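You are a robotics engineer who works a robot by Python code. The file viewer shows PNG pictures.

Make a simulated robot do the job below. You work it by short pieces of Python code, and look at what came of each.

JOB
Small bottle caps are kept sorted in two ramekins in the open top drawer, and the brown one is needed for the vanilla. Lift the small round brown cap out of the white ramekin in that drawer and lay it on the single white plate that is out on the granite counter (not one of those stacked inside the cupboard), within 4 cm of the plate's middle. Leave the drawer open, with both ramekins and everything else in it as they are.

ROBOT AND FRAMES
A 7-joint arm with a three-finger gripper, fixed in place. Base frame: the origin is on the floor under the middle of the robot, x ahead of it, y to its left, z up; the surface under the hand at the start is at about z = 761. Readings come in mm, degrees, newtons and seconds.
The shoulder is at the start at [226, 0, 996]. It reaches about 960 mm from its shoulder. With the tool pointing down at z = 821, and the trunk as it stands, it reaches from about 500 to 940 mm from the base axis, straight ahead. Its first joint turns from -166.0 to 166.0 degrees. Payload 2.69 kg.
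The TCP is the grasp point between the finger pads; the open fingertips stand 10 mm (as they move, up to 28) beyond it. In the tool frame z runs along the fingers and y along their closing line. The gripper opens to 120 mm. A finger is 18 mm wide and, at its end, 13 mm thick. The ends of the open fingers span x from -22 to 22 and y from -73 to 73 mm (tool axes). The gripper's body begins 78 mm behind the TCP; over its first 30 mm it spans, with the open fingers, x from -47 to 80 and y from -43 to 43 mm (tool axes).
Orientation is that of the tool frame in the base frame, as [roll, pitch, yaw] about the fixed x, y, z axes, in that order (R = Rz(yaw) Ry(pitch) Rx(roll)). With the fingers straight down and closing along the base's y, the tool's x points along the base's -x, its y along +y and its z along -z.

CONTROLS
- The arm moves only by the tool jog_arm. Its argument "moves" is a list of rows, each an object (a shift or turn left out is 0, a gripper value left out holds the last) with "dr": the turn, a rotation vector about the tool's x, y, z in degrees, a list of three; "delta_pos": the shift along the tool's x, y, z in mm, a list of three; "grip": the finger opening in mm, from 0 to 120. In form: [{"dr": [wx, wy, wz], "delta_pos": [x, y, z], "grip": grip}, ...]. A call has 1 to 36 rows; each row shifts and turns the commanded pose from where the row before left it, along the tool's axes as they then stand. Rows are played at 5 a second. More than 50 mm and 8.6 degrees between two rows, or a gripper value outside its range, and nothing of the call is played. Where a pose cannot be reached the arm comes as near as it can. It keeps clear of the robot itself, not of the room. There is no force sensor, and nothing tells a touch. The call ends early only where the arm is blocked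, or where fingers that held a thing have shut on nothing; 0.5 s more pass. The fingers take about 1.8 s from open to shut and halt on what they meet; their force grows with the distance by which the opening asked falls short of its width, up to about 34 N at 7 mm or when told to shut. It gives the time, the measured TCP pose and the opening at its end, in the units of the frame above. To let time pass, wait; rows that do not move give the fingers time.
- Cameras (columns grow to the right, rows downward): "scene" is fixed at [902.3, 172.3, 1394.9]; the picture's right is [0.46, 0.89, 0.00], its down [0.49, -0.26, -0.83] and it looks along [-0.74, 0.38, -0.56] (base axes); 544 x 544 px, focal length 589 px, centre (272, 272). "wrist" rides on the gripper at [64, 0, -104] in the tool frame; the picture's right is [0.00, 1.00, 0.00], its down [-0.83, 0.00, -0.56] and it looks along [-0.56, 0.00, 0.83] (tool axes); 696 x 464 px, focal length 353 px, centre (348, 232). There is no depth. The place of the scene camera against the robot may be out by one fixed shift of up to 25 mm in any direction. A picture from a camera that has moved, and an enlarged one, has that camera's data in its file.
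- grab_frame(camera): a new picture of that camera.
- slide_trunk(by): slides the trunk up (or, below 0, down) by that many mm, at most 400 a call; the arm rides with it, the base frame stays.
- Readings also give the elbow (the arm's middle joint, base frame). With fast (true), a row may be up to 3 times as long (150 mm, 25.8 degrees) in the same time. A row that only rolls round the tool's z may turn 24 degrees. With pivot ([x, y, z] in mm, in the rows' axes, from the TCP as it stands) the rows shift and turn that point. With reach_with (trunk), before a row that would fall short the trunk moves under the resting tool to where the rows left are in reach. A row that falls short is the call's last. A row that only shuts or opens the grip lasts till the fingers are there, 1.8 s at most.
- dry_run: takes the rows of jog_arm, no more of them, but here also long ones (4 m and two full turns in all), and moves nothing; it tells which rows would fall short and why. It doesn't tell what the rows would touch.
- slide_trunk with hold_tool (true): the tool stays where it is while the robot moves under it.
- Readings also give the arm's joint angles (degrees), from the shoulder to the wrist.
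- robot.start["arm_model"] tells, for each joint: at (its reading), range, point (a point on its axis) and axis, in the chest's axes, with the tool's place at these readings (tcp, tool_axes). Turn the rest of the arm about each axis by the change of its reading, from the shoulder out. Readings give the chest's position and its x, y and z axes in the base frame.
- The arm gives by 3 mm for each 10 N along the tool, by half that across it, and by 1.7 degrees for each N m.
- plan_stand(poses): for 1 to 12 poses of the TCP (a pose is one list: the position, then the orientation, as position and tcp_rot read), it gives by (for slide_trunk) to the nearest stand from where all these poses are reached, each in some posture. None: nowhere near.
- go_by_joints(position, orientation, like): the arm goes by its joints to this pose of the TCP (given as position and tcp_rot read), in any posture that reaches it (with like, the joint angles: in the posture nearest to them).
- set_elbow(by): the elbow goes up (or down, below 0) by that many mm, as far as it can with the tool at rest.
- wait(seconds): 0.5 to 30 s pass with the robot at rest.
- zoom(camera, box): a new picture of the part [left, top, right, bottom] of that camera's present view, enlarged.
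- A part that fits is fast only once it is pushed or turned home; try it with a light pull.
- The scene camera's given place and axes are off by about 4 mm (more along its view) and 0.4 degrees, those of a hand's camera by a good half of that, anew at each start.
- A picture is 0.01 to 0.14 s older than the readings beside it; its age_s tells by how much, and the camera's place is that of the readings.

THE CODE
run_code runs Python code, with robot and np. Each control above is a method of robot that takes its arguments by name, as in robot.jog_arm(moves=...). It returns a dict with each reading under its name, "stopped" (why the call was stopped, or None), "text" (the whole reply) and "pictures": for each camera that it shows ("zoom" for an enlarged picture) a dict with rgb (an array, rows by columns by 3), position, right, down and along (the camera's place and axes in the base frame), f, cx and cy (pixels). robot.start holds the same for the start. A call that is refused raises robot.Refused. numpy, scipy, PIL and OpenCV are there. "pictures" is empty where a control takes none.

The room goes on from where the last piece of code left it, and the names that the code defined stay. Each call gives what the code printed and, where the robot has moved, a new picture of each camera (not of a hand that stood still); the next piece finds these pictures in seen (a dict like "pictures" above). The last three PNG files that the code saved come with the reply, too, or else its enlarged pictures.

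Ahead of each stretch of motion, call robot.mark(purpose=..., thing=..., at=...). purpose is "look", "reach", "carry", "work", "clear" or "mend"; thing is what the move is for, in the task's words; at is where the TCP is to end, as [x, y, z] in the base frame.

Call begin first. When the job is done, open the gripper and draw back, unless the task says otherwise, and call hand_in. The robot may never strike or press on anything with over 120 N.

Request:
begin()

```text
The code runs in /workdir/runs/start0.
clock: 0.0
position: [514.2, 253.7, 1124.6]
tcp_rot: [180.0, 0.2, -179.9]
width: 120.3
joint angles: [17.5, 119.0, -56.0, 97.0, -53.3, 115.2, -82.9]
elbow: [526.5, -64.8, 1189.5]
trunk travel left (down, up): [-573.0, 41.0]
chest position: [125.6, 0.2, 995.8]
chest axes: [[1.0, 0.0, 0.0], [0.0, 1.0, 0.0], [0.0, 0.0, 1.0]]
at 0 s; pictures: scene, wrist
```

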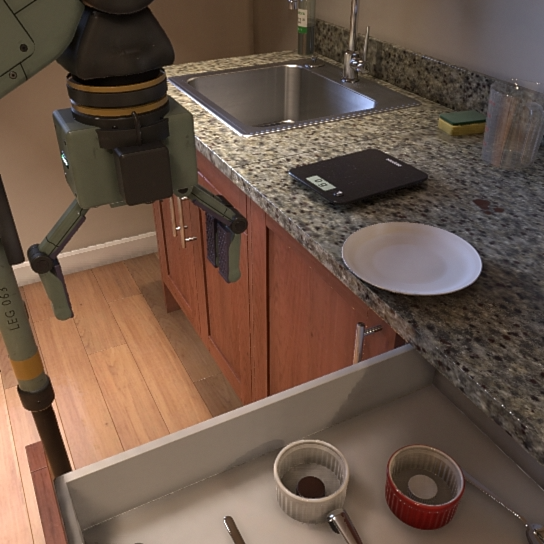

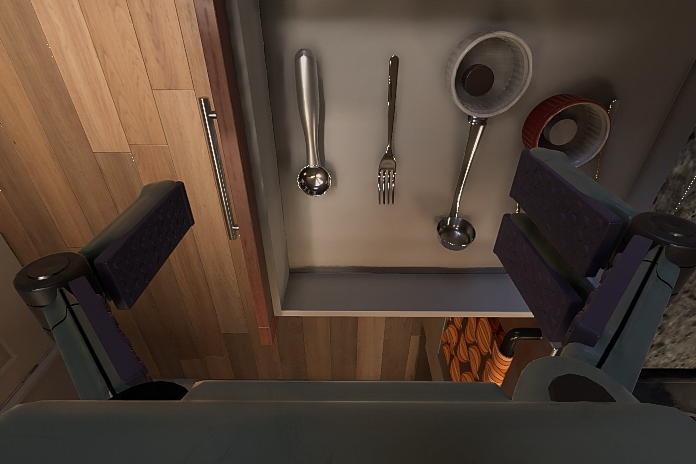

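```python
import numpy as np
from PIL import Image
s=robot.start
print({k:v for k,v in s.items() if k!='pictures'})
for c,p in s['pictures'].items():
    print(c,{k:v for k,v in p.items() if k!='rgb'})
z1=robot.zoom(camera='scene',box=[260,425,370,535])
z2=robot.zoom(camera='wrist',box=[430,15,550,135])
z3=robot.zoom(camera='scene',box=[330,180,490,340])
for z in (z1,z2,z3):
    p=z['pictures']['zoom'];print({k:v for k,v in p.items() if k!='rgb'},p['rgb'].shape)
```

```text
{'stopped': None, 'text': 'clock: 0.0\nposition: [514.2, 253.7, 1124.6]\ntcp_rot: [180.0, 0.2, -179.9]\nwidth: 120.3\njoint angles: [17.5, 119.0, -56.0, 97.0, -53.3, 115.2, -82.9]\nelbow: [526.5, -64.8, 1189.5]\ntrunk travel left (down, up): [-573.0, 41.0]\nchest position: [125.6, 0.2, 995.8]\nchest axes: [[1.0, 0.0, 0.0], [0.0, 1.0, 0.0], [0.0, 0.0, 1.0]]', 'clock': 0.0, 'position': [514.2, 253.7, 1124.6], 'tcp_rot': [180.0, 0.2, -179.9], 'width': 120.3, 'joint angles': [17.5, 119.0, -56.0, 97.0, -53.3, 115.2, -82.9], 'elbow': [526.5, -64.8, 1189.5], 'trunk travel left (down, up)': [-573.0, 41.0], 'chest position': [125.6, 0.2, 995.8], 'chest axes': [[1.0, 0.0, 0.0], [0.0, 1.0, 0.0], [0.0, 0.0, 1.0]], 'arm_model': {'at': [17.45, 119.04, -56.04, 97.03, -53.25, 115.16, -82.9], 'range': [[-164.0, 164.0], [-66.0, 124.0], [-147.0, 147.0], [2.0, 147.0], [-164.0, 164.0], [-115.0, 115.0], [-172.0, 172.0]], 'point': [[100.0, 0.0, 100.0], [100.0, 0.0, 0.0], [190.1, -28.3, 52.4], [399.9, -63.6, 192.0], [416.2, 34.4, 260.1], [388.8, 254.3, 364.2], [388.8, 254.3, 294.2]], 'axis': [[0.0, 0.0, -1.0], [-0.2999, -0.954, 0.0], [0.8341, -0.2622, 0.4854], [-0.5516, -0.4121, 0.7252], [-0.1119, 0.8981, 0.4253], [-0.9923, -0.1236, 0.0], [0.0, 0.0001, -1.0]], 'slides': [False, False, False, False, False, False, False], 'tcp':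 [388.8, 254.3, 128.8], 'tool_axes': [[-1.0, 0.0, 0.0], [0.0, 1.0, 0.0001], [0.0, 0.0001, -1.0]]}}
scene {'position': array([ 902.3,  172.3, 1394.9]), 'right': array([0.4581, 0.8889, 0.    ]), 'down': array([ 0.495 , -0.2551, -0.8306]), 'along': array([-0.7383,  0.3805, -0.5568]), 'f': 588.6, 'cx': 272.0, 'cy': 272.0, 'age_s': 0.025}
wrist {'position': array([ 450.2,  254.2, 1228.7]), 'right': array([-4.e-03,  1.e+00, -4.e-04]), 'down': array([0.8309, 0.0035, 0.5564]), 'along': array([ 0.5564,  0.0019, -0.8309]), 'f': 353.1, 'cx': 348.0, 'cy': 232.0, 'age_s': 0.038}
{'position': array([ 902.3,  172.3, 1394.9]), 'right': array([0.4581, 0.8889, 0.    ]), 'down': array([ 0.495 , -0.2551, -0.8306]), 'along': array([-0.7383,  0.3805, -0.5568]), 'f': 2911.0, 'cx': 59.3, 'cy': -756.7, 'age_s': 0.025} (544, 544, 3)
{'position': array([ 450.2,  254.2, 1228.7]), 'right': array([-4.e-03,  1.e+00, -4.e-04]), 'down': array([0.8309, 0.0035, 0.5564]), 'along': array([ 0.5564,  0.0019, -0.8309]), 'f': 1365.3, 'cx': -201.1, 'cy': 839.1, 'age_s': 0.038} (464, 696, 3)
{'position': array([ 902.3,  172.3, 1394.9]), 'right': array([0.4581, 0.8889, 0.    ]), 'down': array([ 0.495 , -0.2551, -0.8306]), 'along': array([-0.7383,  0.3805, -0.5568]), 'f': 2001.3, 'cx': -197.2, 'cy': 312.8, 'age_s': 0.025} (544, 544, 3)
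at 0 s; pictures: 002_zoom.png, 003_zoom.png, 004_zoom.png
```

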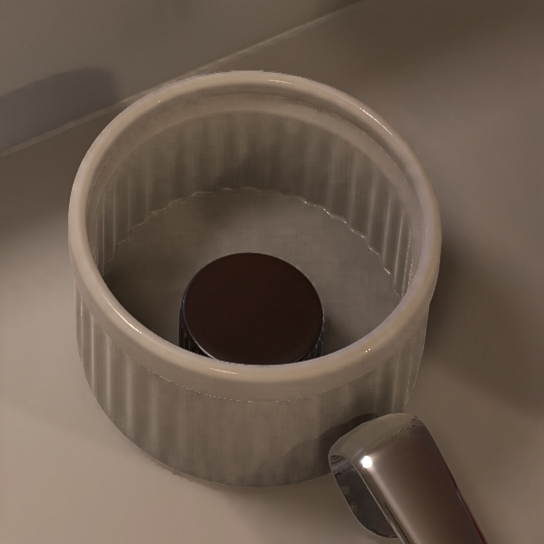

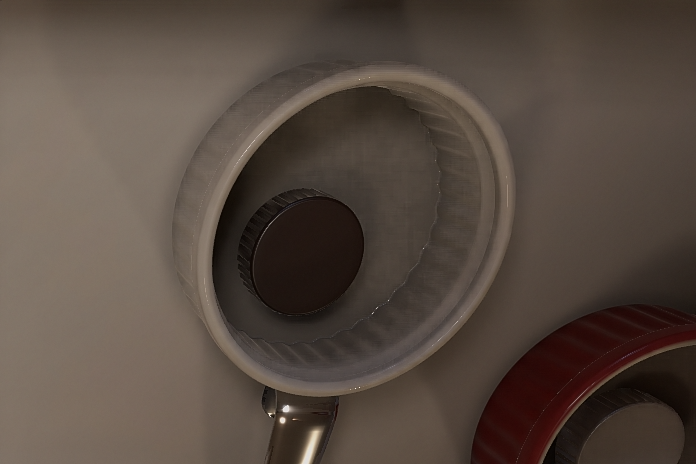

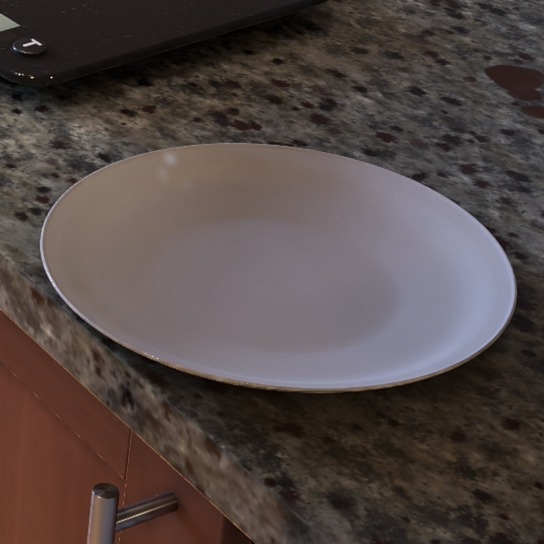

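```python
def ray(p,u,v):
    d=p['along']+p['right']*(u-p['cx'])/p['f']+p['down']*(v-p['cy'])/p['f']
    return np.array(p['position'],float),d/np.linalg.norm(d)
def proj(p,X):
    d=np.array(X,float)-p['position']
    z=d@p['along']
    return np.stack([p['cx']+p['f']*(d@p['right'])/z,p['cy']+p['f']*(d@p['down'])/z],-1)
def tri(rs):
    A=np.zeros((3,3));b=np.zeros(3)
    for o,d in rs:
        M=np.eye(3)-np.outer(d,d);A+=M;b+=M@o
    X=np.linalg.solve(A,b)
    return X,[np.linalg.norm(np.cross(X-o,d)) for o,d in rs]
def onz(p,u,v,z):
    o,d=ray(p,u,v);return o+d*(z-o[2])/d[2]
Z1=z1['pictures']['zoom'];Z2=z2['pictures']['zoom'];Z3=z3['pictures']['zoom']
S0=s['pictures']['scene'];W0=s['pictures']['wrist']
print('cap',tri([ray(Z1,253,309),ray(Z2,308,255)]))
print('rim',tri([ray(Z1,254,228),ray(Z2,356,229)]))
print('grey cap',tri([ray(S0,422,487),ray(W0,563,131)]))
for z in (900,920,940):
    print(z,[onz(Z3,u,v,z).round() for u,v in [(41,245),(516,290),(230,143),(320,390),(275,278)]])
z4=robot.zoom(camera='scene',box=[0,60,280,340])
z5=robot.zoom(camera='wrist',box=[396,0,696,300])
z6=robot.zoom(camera='scene',box=[272,272,544,544])
```

```text
cap (array([532.59824659, 411.60425948, 789.60075869]), [np.float64(3.865567231947611), np.float64(3.8655672319475483)])
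rim (array([522.54213608, 417.83770707, 805.07098419]), [np.float64(3.1905904015998714), np.float64(3.190590401600079)])
grey cap (array([591.89493521, 530.89777046, 786.88677584]), [np.float64(3.9547929256976646), np.float64(3.9547929256974905)])
900 [array([246., 636., 900.]), array([377., 805., 900.]), array([208., 775., 900.]), array([397., 677., 900.]), array([319., 715., 900.])]
920 [array([273., 617., 920.]), array([398., 780., 920.]), array([236., 750., 920.]), array([418., 657., 920.]), array([343., 693., 920.])]
940 [array([299., 598., 940.]), array([420., 754., 940.]), array([264., 726., 940.]), array([438., 636., 940.]), array([366., 671., 940.])]
at 0 s; pictures: 005_zoom.png, 006_zoom.png, 007_zoom.png
```

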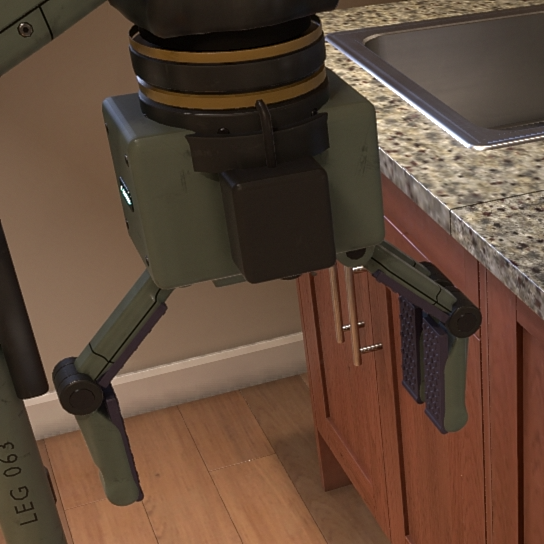

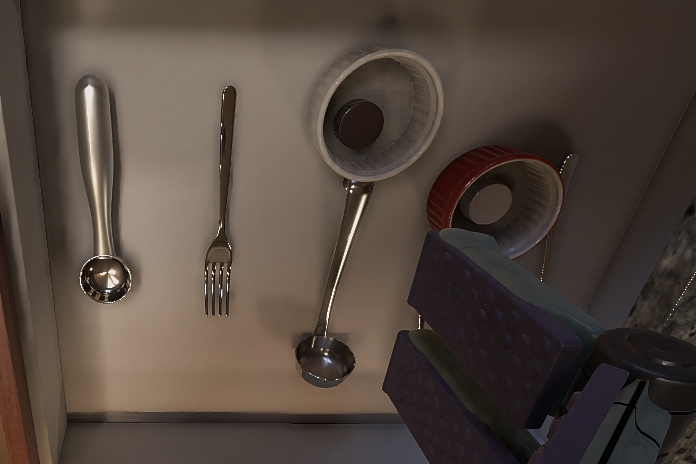

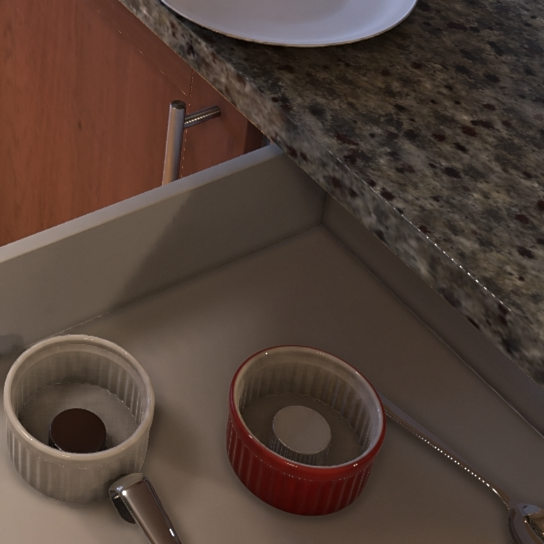

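```python
import cv2
A=robot.zoom(camera='scene',box=[266,435,357,526])['pictures']['zoom']
B=robot.zoom(camera='wrist',box=[420,25,564,121])['pictures']['zoom']
def enh(p,name,sc=2,g=0.6):
    im=p['rgb'].astype(float)/255
    im=(im/np.percentile(im,99.5)).clip(0,1)**g
    im=cv2.resize((im*255).astype(np.uint8),None,fx=sc,fy=sc,interpolation=cv2.INTER_CUBIC)
    Image.fromarray(im).save(name);return im
enh(A,'A.png');enh(B,'B.png')
print({k:v for k,v in B.items() if k!='rgb'})
```

```text
{'position': array([ 450.2,  254.2, 1228.7]), 'right': array([-4.e-03,  1.e+00, -4.e-04]), 'down': array([0.8309, 0.0035, 0.5564]), 'along': array([ 0.5564,  0.0019, -0.8309]), 'f': 1706.6, 'cx': -348.0, 'cy': 1000.5, 'age_s': 0.038}
at 0 s; pictures: A.png, B.png
```

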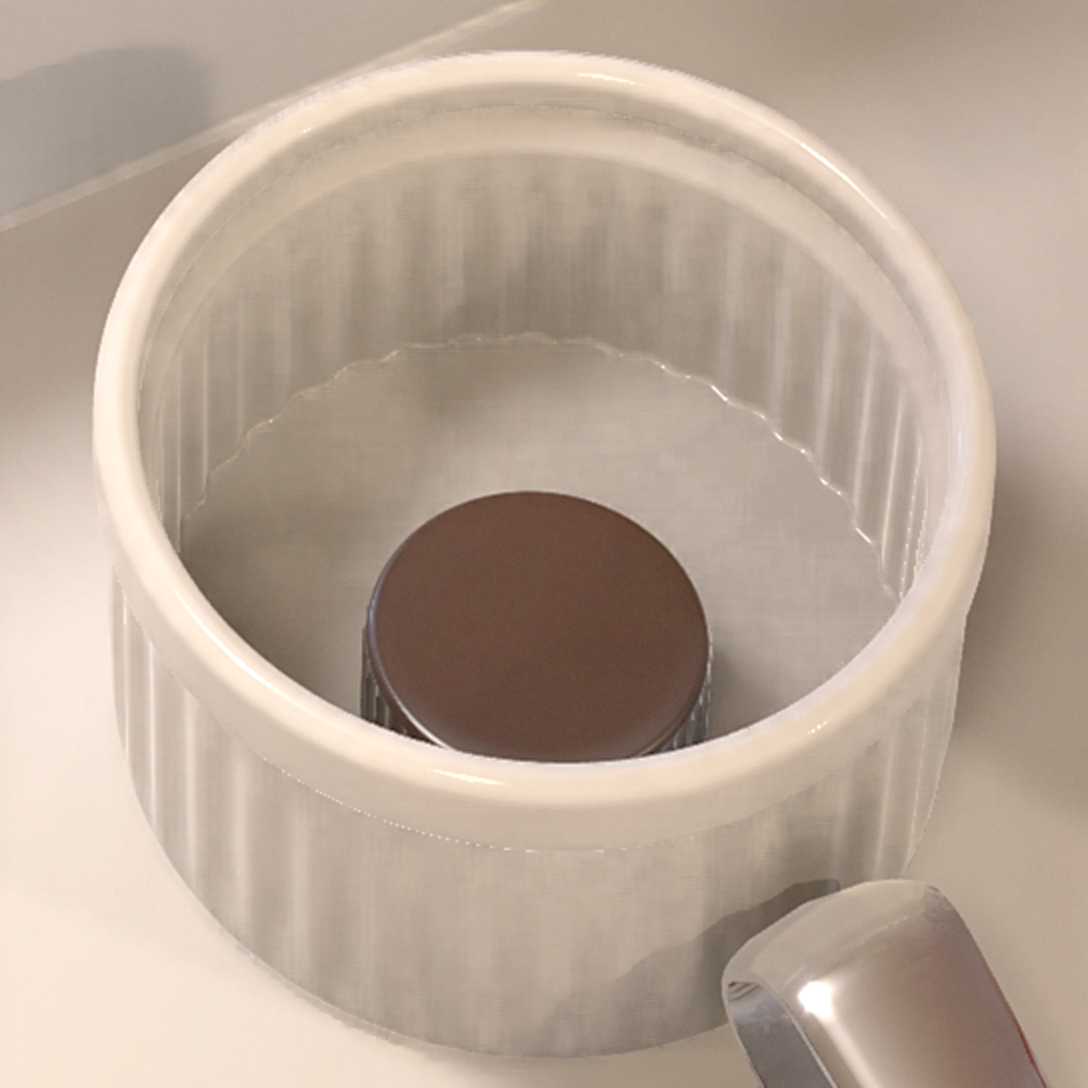

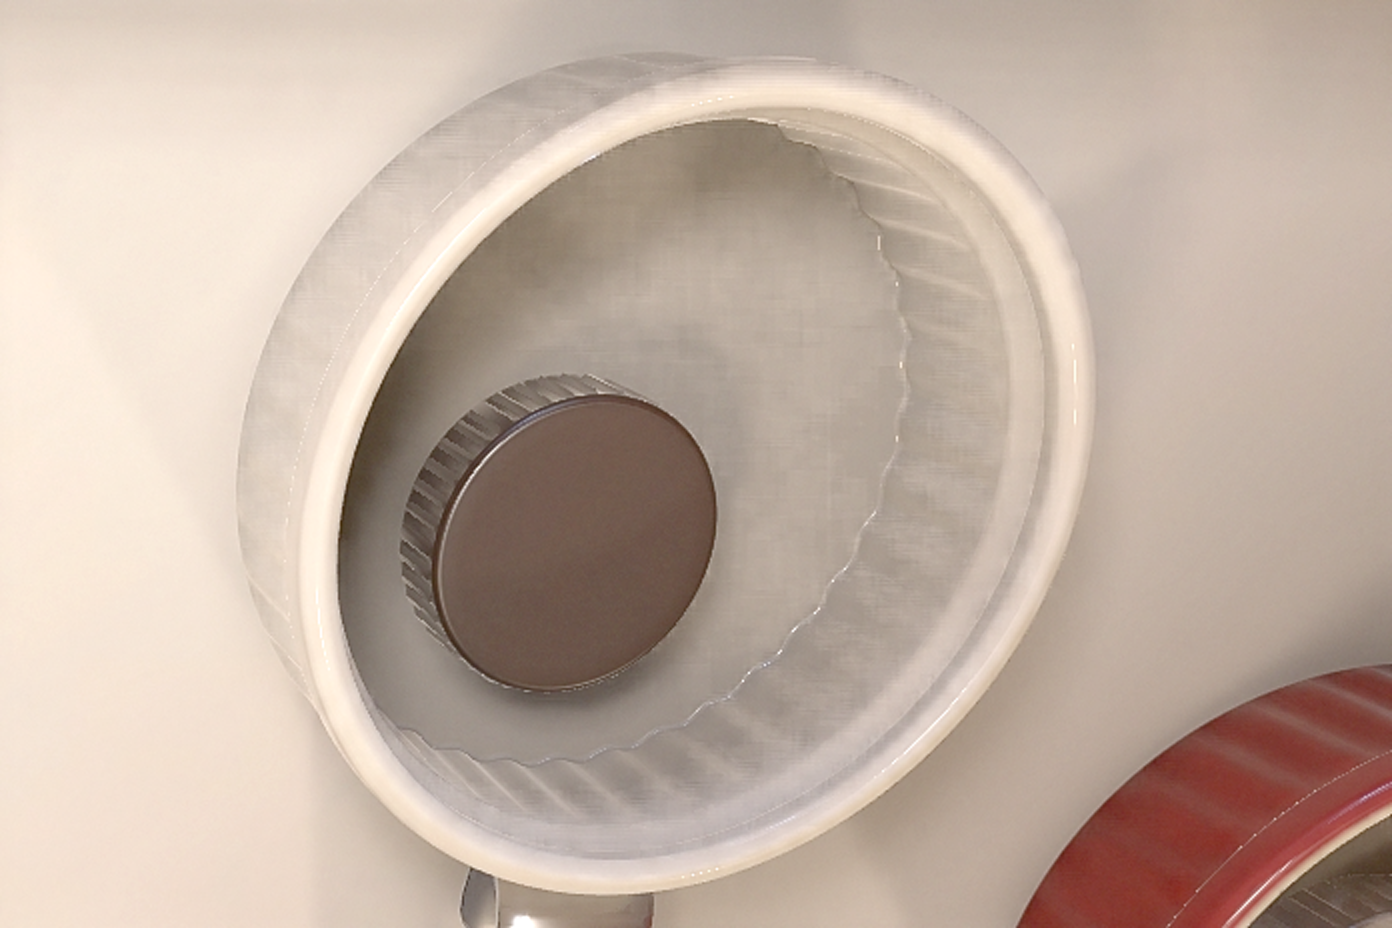

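```python
from scipy.optimize import least_squares
from scipy.spatial.transform import Rotation as Rot
DA=dict(ro=[(93,430),(110,305),(180,190),(300,95),(420,60),(540,51),(680,72),(800,125),(900,210),(970,320),(996,450)],
ri=[(138,400),(150,490),(200,590),(300,683),(400,735),(560,762),(700,742),(820,680),(900,600),(945,500)],
fl=[(205,500),(250,432),(330,378),(400,349),(520,335),(620,352),(720,395),(800,450),(865,535)],
ct=[(368,630),(385,570),(440,515),(530,491),(620,513),(685,570),(709,640),(690,712),(640,752),(440,740),(390,690)],
ob=[(130,780),(180,885),(260,965),(380,1030),(540,1057),(680,1043),(915,850)])
DB=dict(ro=[(780,57),(900,82),(1000,155),(1070,260),(1096,400),(1075,540),(1010,675),(920,785),(780,865),(620,893),(480,868),(380,800)],
ri=[(338,560),(355,440),(400,340),(480,240),(580,165),(800,107),(900,135),(990,205),(1040,300),(1058,420),(1040,540),(985,660),(900,760),(780,830),(620,858),(500,833),(410,765),(355,670)],
fl=[(780,130),(850,185),(880,245),(903,340),(897,440),(872,520),(820,610),(765,665),(690,720),(600,755),(510,763),(430,748)],
ct=[(433,570),(450,500),(500,437),(560,403),(620,395),(680,420),(712,475),(716,530),(690,605),(630,665),(550,690),(480,675),(445,630)],
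cb=[(401,550),(415,490),(450,430),(500,392),(560,374),(410,600)],
ob=[(237,490),(250,400),(300,275),(380,165),(480,95),(580,58),(245,570)])
names='rx ry zr Ro Ri zf Rf cx cy zc Rc zo Rob sx sy sz'.split()
def circs(x):
    rx,ry,zr,Ro,Ri,zf,Rf,cx,cy,zc,Rc,zo,Rob=x[:13]
    return dict(ro=(rx,ry,zr,Ro),ri=(rx,ry,zr,Ri),fl=(rx,ry,zf,Rf),ct=(cx,cy,zc,Rc),cb=(cx,cy,zf,Rc+0.5),ob=(rx,ry,zo,Rob))
def res(x,zo_w=1):
    C=circs(x);r=[]
    A2=dict(A);A2['position']=A['position']+x[13:16]
    for P,D in((A2,DA),(B,DB)):
        for k,pts in D.items():
            c=C[k]
            for u,v in pts:
                X=onz(P,u/2,v/2,c[2]);r.append(np.hypot(X[0]-c[0],X[1]-c[1])-c[3])
    r+=list(x[13:16]/15*0.3);r.append((x[11]-763)*zo_w)
    return np.array(r)
x0=np.array([522,418,805,45,40,770,37,532,411,785,17,763,42,0,0,0.])
for w in (0,1):
    f=least_squares(res,x0,args=(w,));print(dict(zip(names,f.x.round(1))),f.fun.std())
fit0=f.x
F=robot.zoom(camera='scene',box=[10,190,150,330])['pictures']['zoom']
G=robot.zoom(camera='scene',box=[160,175,275,290])['pictures']['zoom']
enh(F,'F.png');enh(G,'G.png');enh(W0,'W0.png',g=0.5);
```

```text
{'rx': np.float64(514.0), 'ry': np.float64(390.2), 'zr': np.float64(870.5), 'Ro': np.float64(37.9), 'Ri': np.float64(34.4), 'zf': np.float64(838.6), 'Rf': np.float64(32.0), 'cx': np.float64(521.3), 'cy': np.float64(386.2), 'zc': np.float64(851.0), 'Rc': np.float64(14.3), 'zo': np.float64(832.3), 'Rob': np.float64(36.0), 'sx': np.float64(-66.1), 'sy': np.float64(7.0), 'sz': np.float64(-28.3)} 0.34811557651000624
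{'rx': np.float64(525.1), 'ry': np.float64(414.0), 'zr': np.float64(808.0), 'Ro': np.float64(44.5), 'Ri': np.float64(40.4), 'zf': np.float64(770.4), 'Rf': np.float64(37.6), 'cx': np.float64(533.7), 'cy': np.float64(409.3), 'zc': np.float64(785.1), 'Rc': np.float64(16.8), 'zo': np.float64(763.0), 'Rob': np.float64(42.2), 'sx': np.float64(1.2), 'sy': np.float64(-6.0), 'sz': np.float64(-4.5)} 0.37693250895029135
at 0 s; pictures: F.png, G.png, W0.png
```

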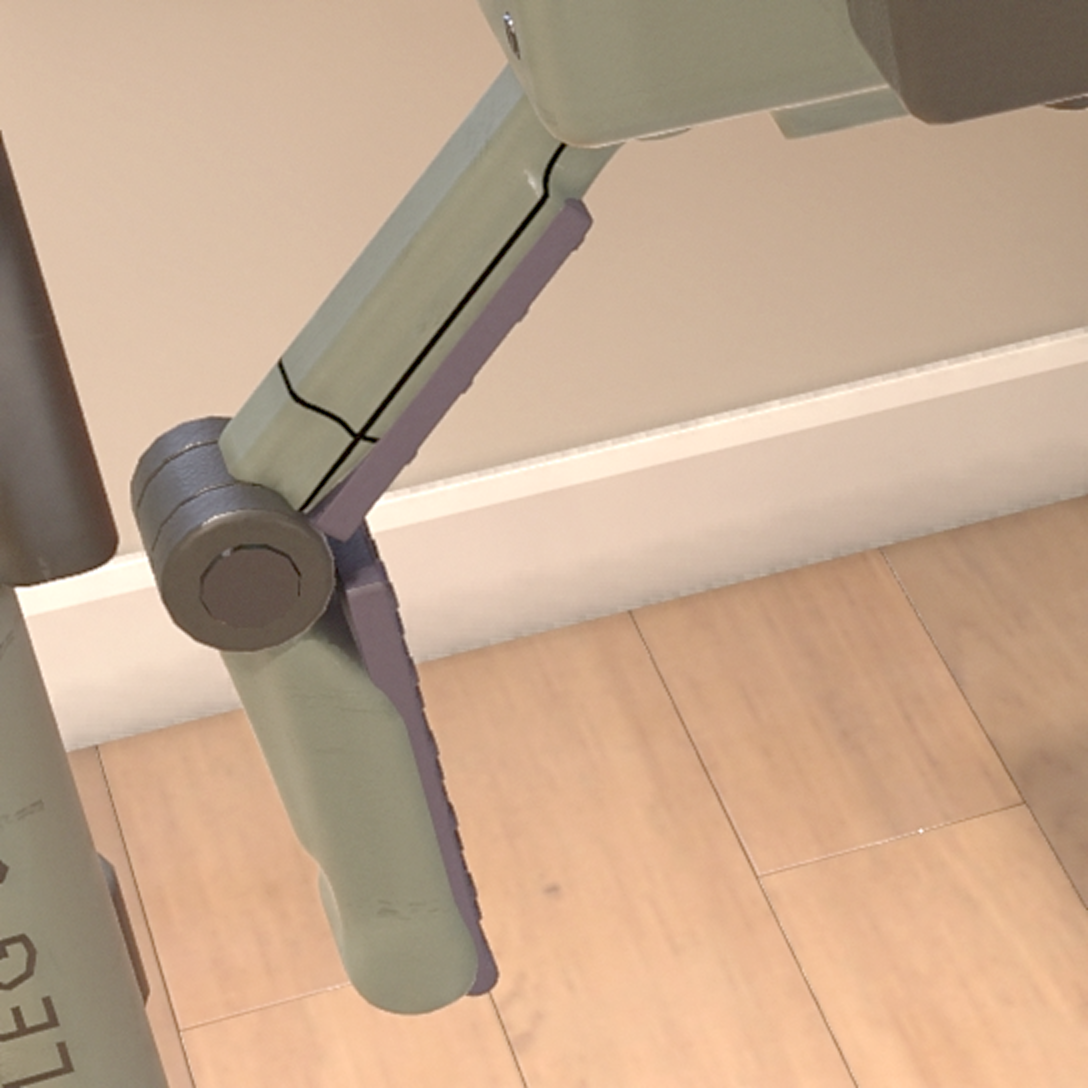

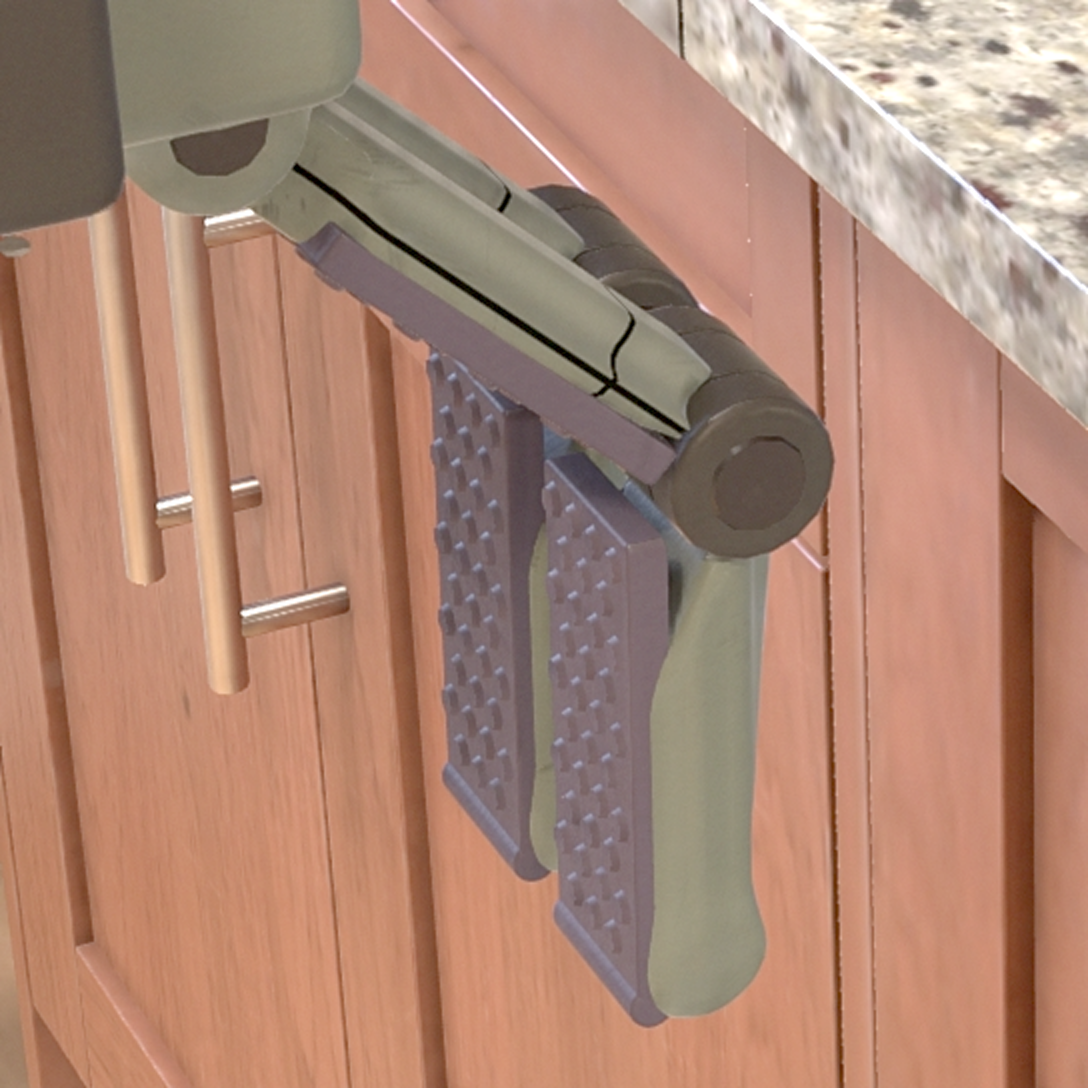

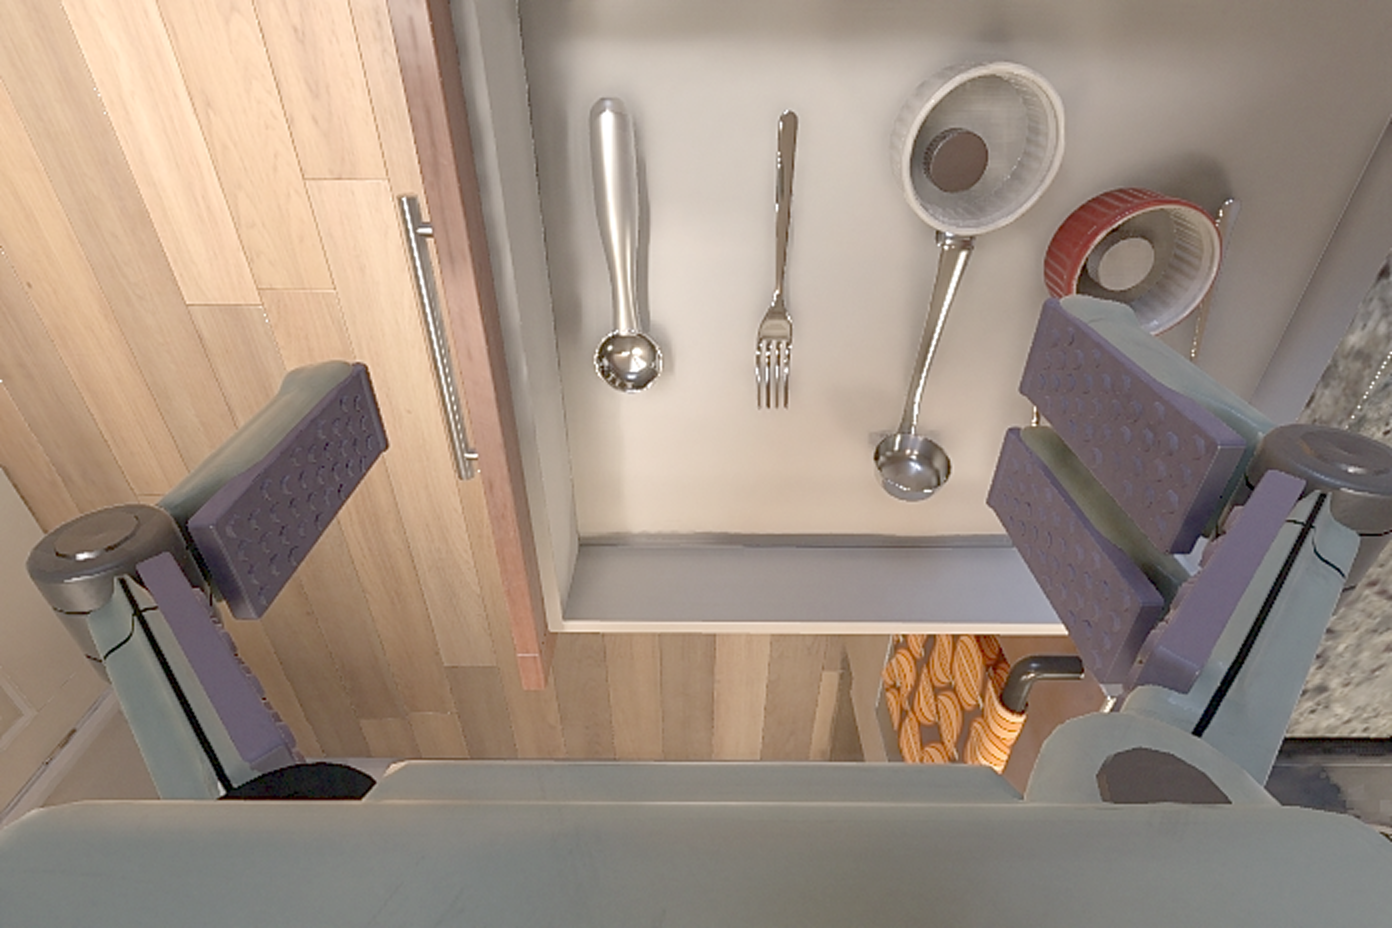

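```python
def Rm(rpy): return Rot.from_euler('xyz',rpy,degrees=True).as_matrix()
def t2b(st,P): return np.array(P,float)@Rm(st['tcp_rot']).T+np.array(st['position'])
L0=robot.zoom(camera='wrist',box=[100,165,220,245])['pictures']['zoom']
R0=robot.zoom(camera='wrist',box=[450,135,648,267])['pictures']['zoom']
def over(p,pts,name,sc=2,g=0.5):
    im=enh(p,name,sc,g).copy()
    for q in proj(p,pts):
        cv2.circle(im,(int(round(q[0]*sc)),int(round(q[1]*sc))),3,(255,0,0),-1)
    Image.fromarray(im).save(name)
pts=[(x,y,10) for x in(-9,9) for y in(-60,-73)]+[(x,y,10) for x in(-22,-4,4,22) for y in(60,73)]
over(L0,t2b(s,pts),'L0.png');over(R0,t2b(s,pts),'R0.png')
over(z4['pictures']['zoom'],t2b(s,pts),'S0.png',g=0.7)
def rows_to(st,path,Rs=None,grips=None):
    p=np.array(st['position'],float);R=Rm(st['tcp_rot']);rows=[]
    for i,q in enumerate(path):
        r={'delta_pos':(R.T@(np.array(q)-p)).round(3).tolist()};p=np.array(q,float)
        if Rs is not None:
            r['dr']=Rot.from_matrix(R.T@Rs[i]).as_rotvec(degrees=True).round(4).tolist();R=Rs[i]
        if grips is not None and grips[i] is not None: r['grip']=float(grips[i])
        rows.append(r)
    return rows
Rg=Rm([180,0,175])
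print(robot.dry_run(moves=rows_to(s,[(528,413,880),(528,413,802),(528,413,1000),(340,700,1020),(340,700,950)],[Rg]*5))['text'])
```

```text
would fall short: row 4, 5 (row 4: the arm is stretched; short by 51.0 mm and 0.0 degrees; no clear posture reaches the last pose from here; it does with the tool turned by [23.0, 19.0, 0.0] degrees about the base axes; with reach_with the robot looks for a place from which the rows are in reach)
at 0 s; pictures: scene, wrist, L0.png, R0.png, S0.png
```

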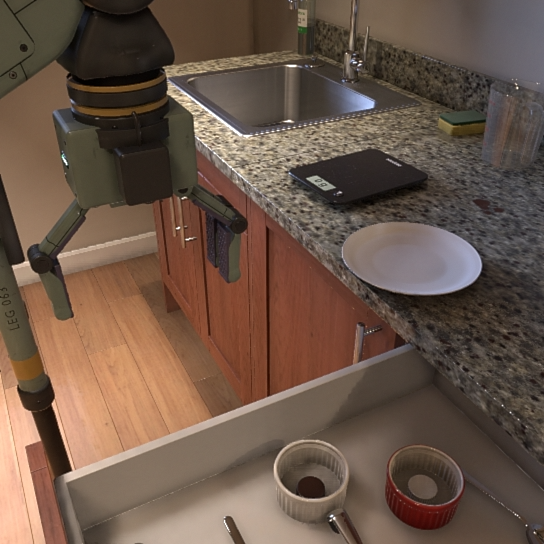

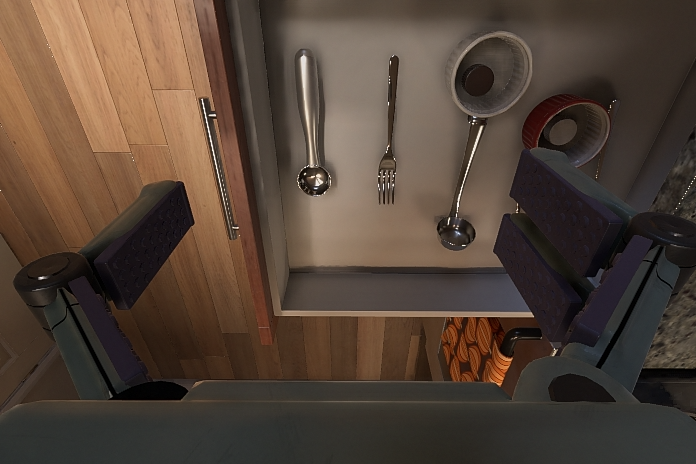

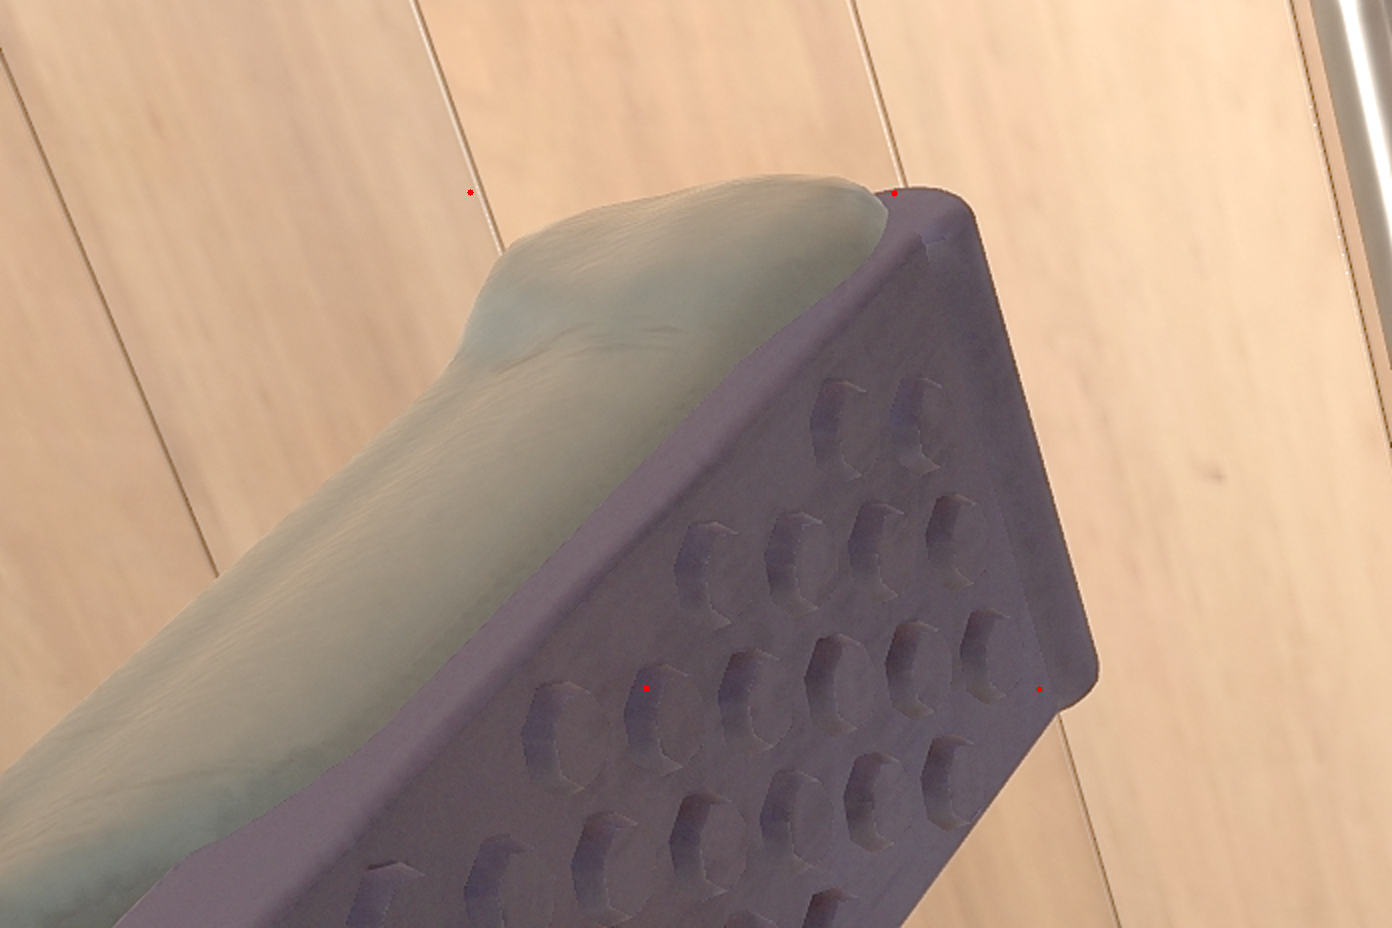

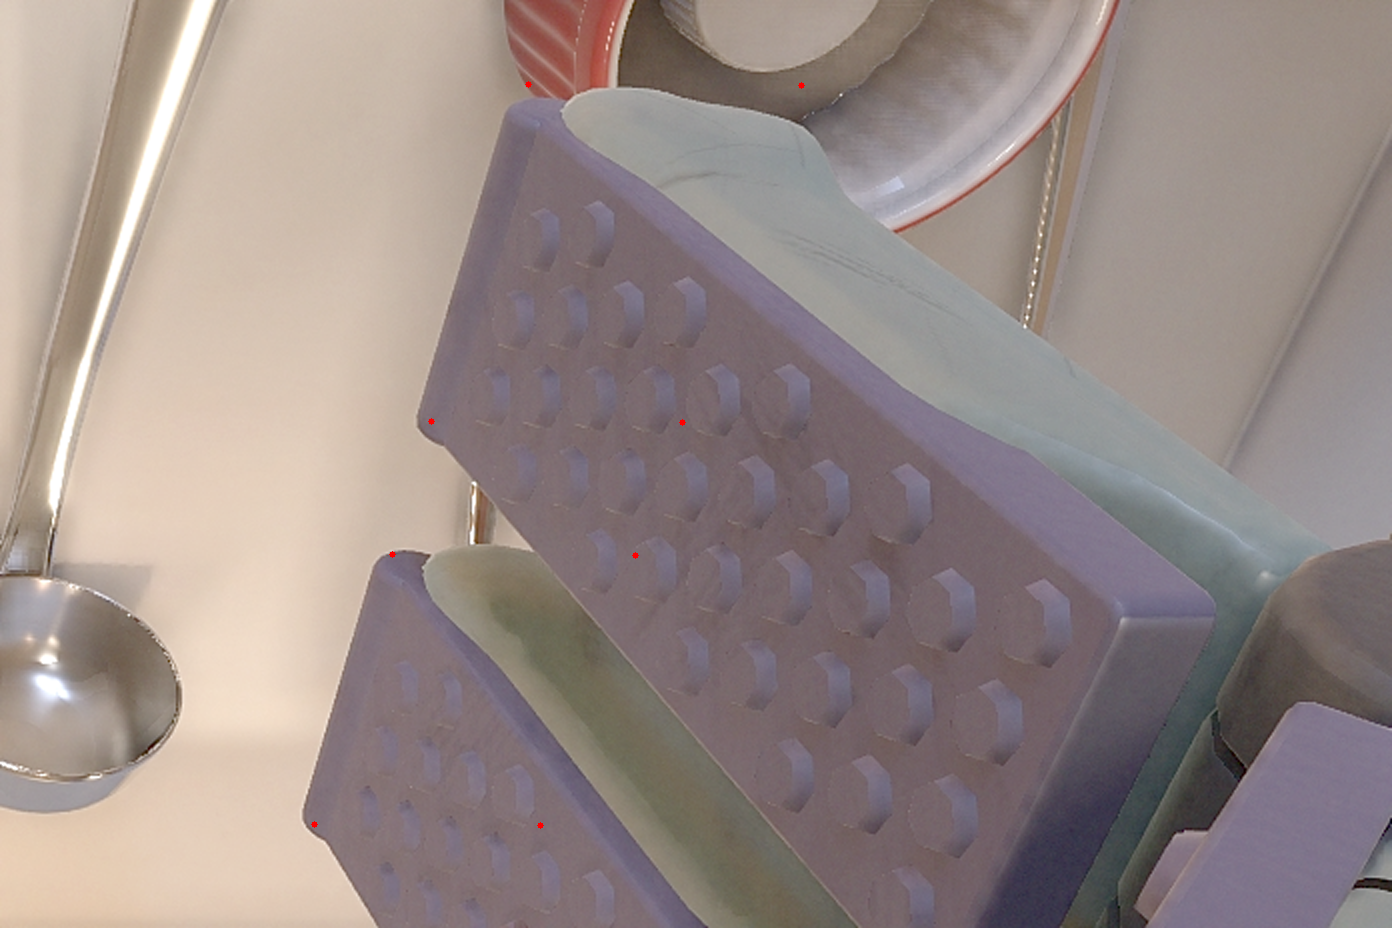

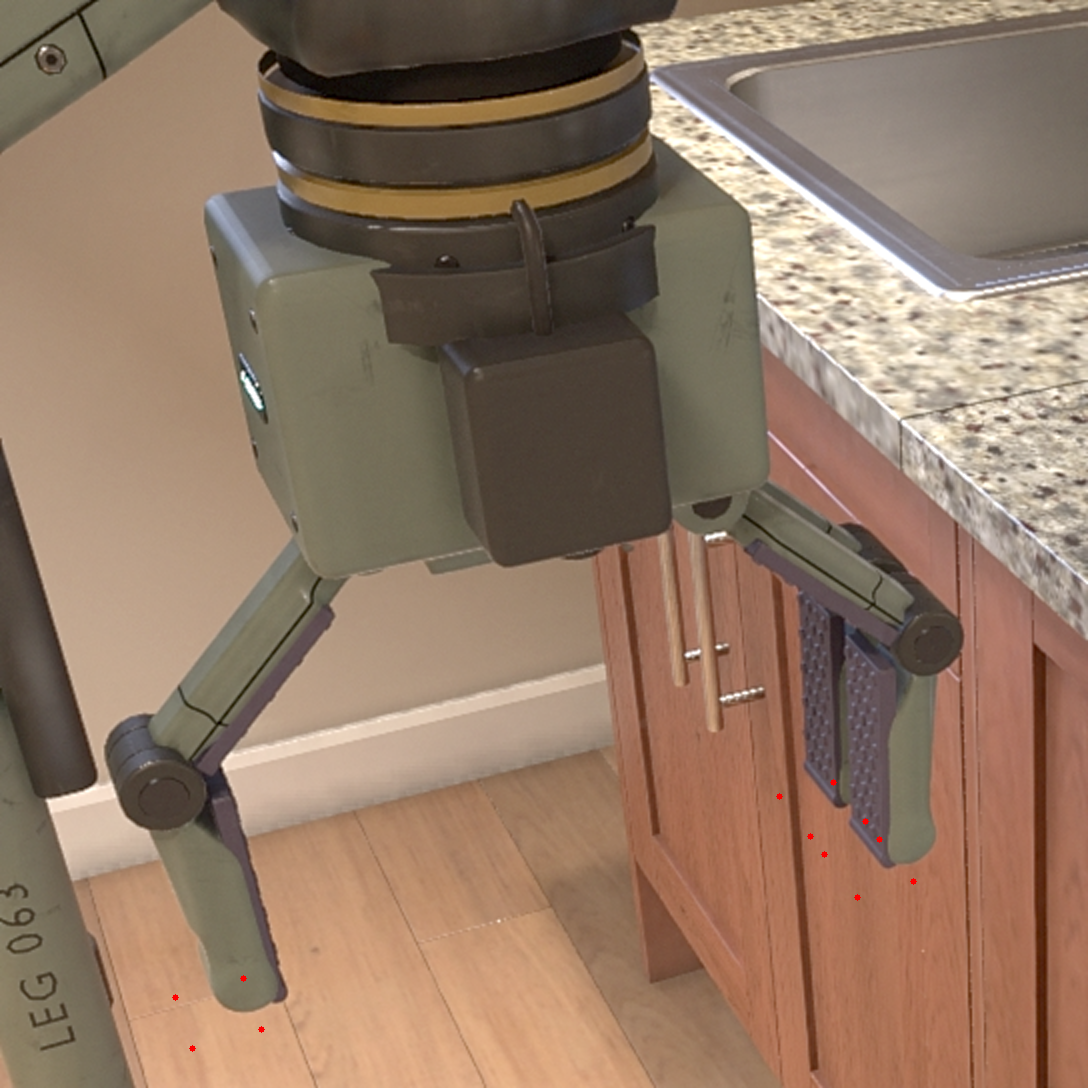

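```python
Z4=z4['pictures']['zoom'];Z6=z6['pictures']['zoom'];Z5=z5['pictures']['zoom']
obs=[(G,(443,775),(22,59.3,9.5)),(G,(522,877),(4,59.3,9.5)),(G,(555,915),(-4,59.3,9.5)),(G,(640,1025),(-22,59.3,9.5)),(F,(496,988),(-9,-59.3,9.5))]
def sh(p,d):
    q=dict(p);q['position']=p['position']+d;return q
def res2(x):
    r=list(res(x,0.0))
    for P,uv,X in obs:
        o,d=ray(sh(P,x[13:16]),uv[0]/2,uv[1]/2);r+=list(np.cross(t2b(s,X)-o,d))
    return np.array(r)
f=least_squares(res2,fit0);print(dict(zip(names,f.x.round(1).tolist())),f.fun[-15:].round(1))
def res3(x): return np.r_[res2(x),(x[11]-763)*0.5]
f=least_squares(res3,fit0);print(dict(zip(names,f.x.round(1).tolist())),f.fun[-15:].round(1))
dS=f.x[13:16]
for z in (900,910,920,930):
    print(z,[onz(sh(Z6,dS),u,v,z).round() for u,v in[(420,235),(500,297)]],[onz(Z5,u,v,z).round() for u,v in[(664,325),(694,275)]])
E=robot.zoom(camera='wrist',box=[546,120,696,220])['pictures']['zoom'];enh(E,'E.png');enh(Z3,'P.png')
print(robot.plan_stand(poses=[[528,413,802,180,0,175],[355,675,960,180,0,175]])['text'])
print(robot.plan_stand(poses=[[528,413,802,180,0,175],[355,660,960,180,0,175]])['text'])
```

```text
{'rx': 524.3, 'ry': 412.1, 'zr': 812.5, 'Ro': 43.9, 'Ri': 39.9, 'zf': 775.2, 'Rf': 37.3, 'cx': 532.7, 'cy': 407.5, 'zc': 789.8, 'Rc': 16.6, 'zo': 768.2, 'Rob': 41.7, 'sx': -5.2, 'sy': -4.3, 'sz': -8.6} [ 0.6  0.6 -0.6  0.6  0.1 -0.8  0.7  0.7 -0.6  0.6  0.2 -0.7  0.3 -0.2
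 -0.4]
{'rx': 524.7, 'ry': 413.0, 'zr': 810.2, 'Ro': 44.2, 'Ri': 40.2, 'zf': 772.7, 'Rf': 37.5, 'cx': 533.2, 'cy': 408.4, 'zc': 787.4, 'Rc': 16.7, 'zo': 764.5, 'Rob': 41.6, 'sx': -1.9, 'sy': -5.4, 'sz': -6.4} [ 0.6 -0.8  0.6 -0.  -0.9  0.8  0.5 -0.8  0.6 -0.1 -0.9 -0.2 -0.4  0.2
  0.8]
900 [array([579., 604., 900.]), array([633., 609., 900.])] [array([641., 607., 900.]), array([603., 607., 900.])]
910 [array([585., 595., 910.]), array([639., 600., 910.])] [array([635., 596., 910.]), array([598., 596., 910.])]
920 [array([592., 586., 920.]), array([644., 591., 920.])] [array([629., 585., 920.]), array([593., 585., 920.])]
930 [array([598., 577., 930.]), array([650., 582., 930.])] [array([623., 575., 930.]), array([589., 575., 930.])]
by: None
by: None
at 0 s; pictures: scene, wrist, E.png, P.png
```

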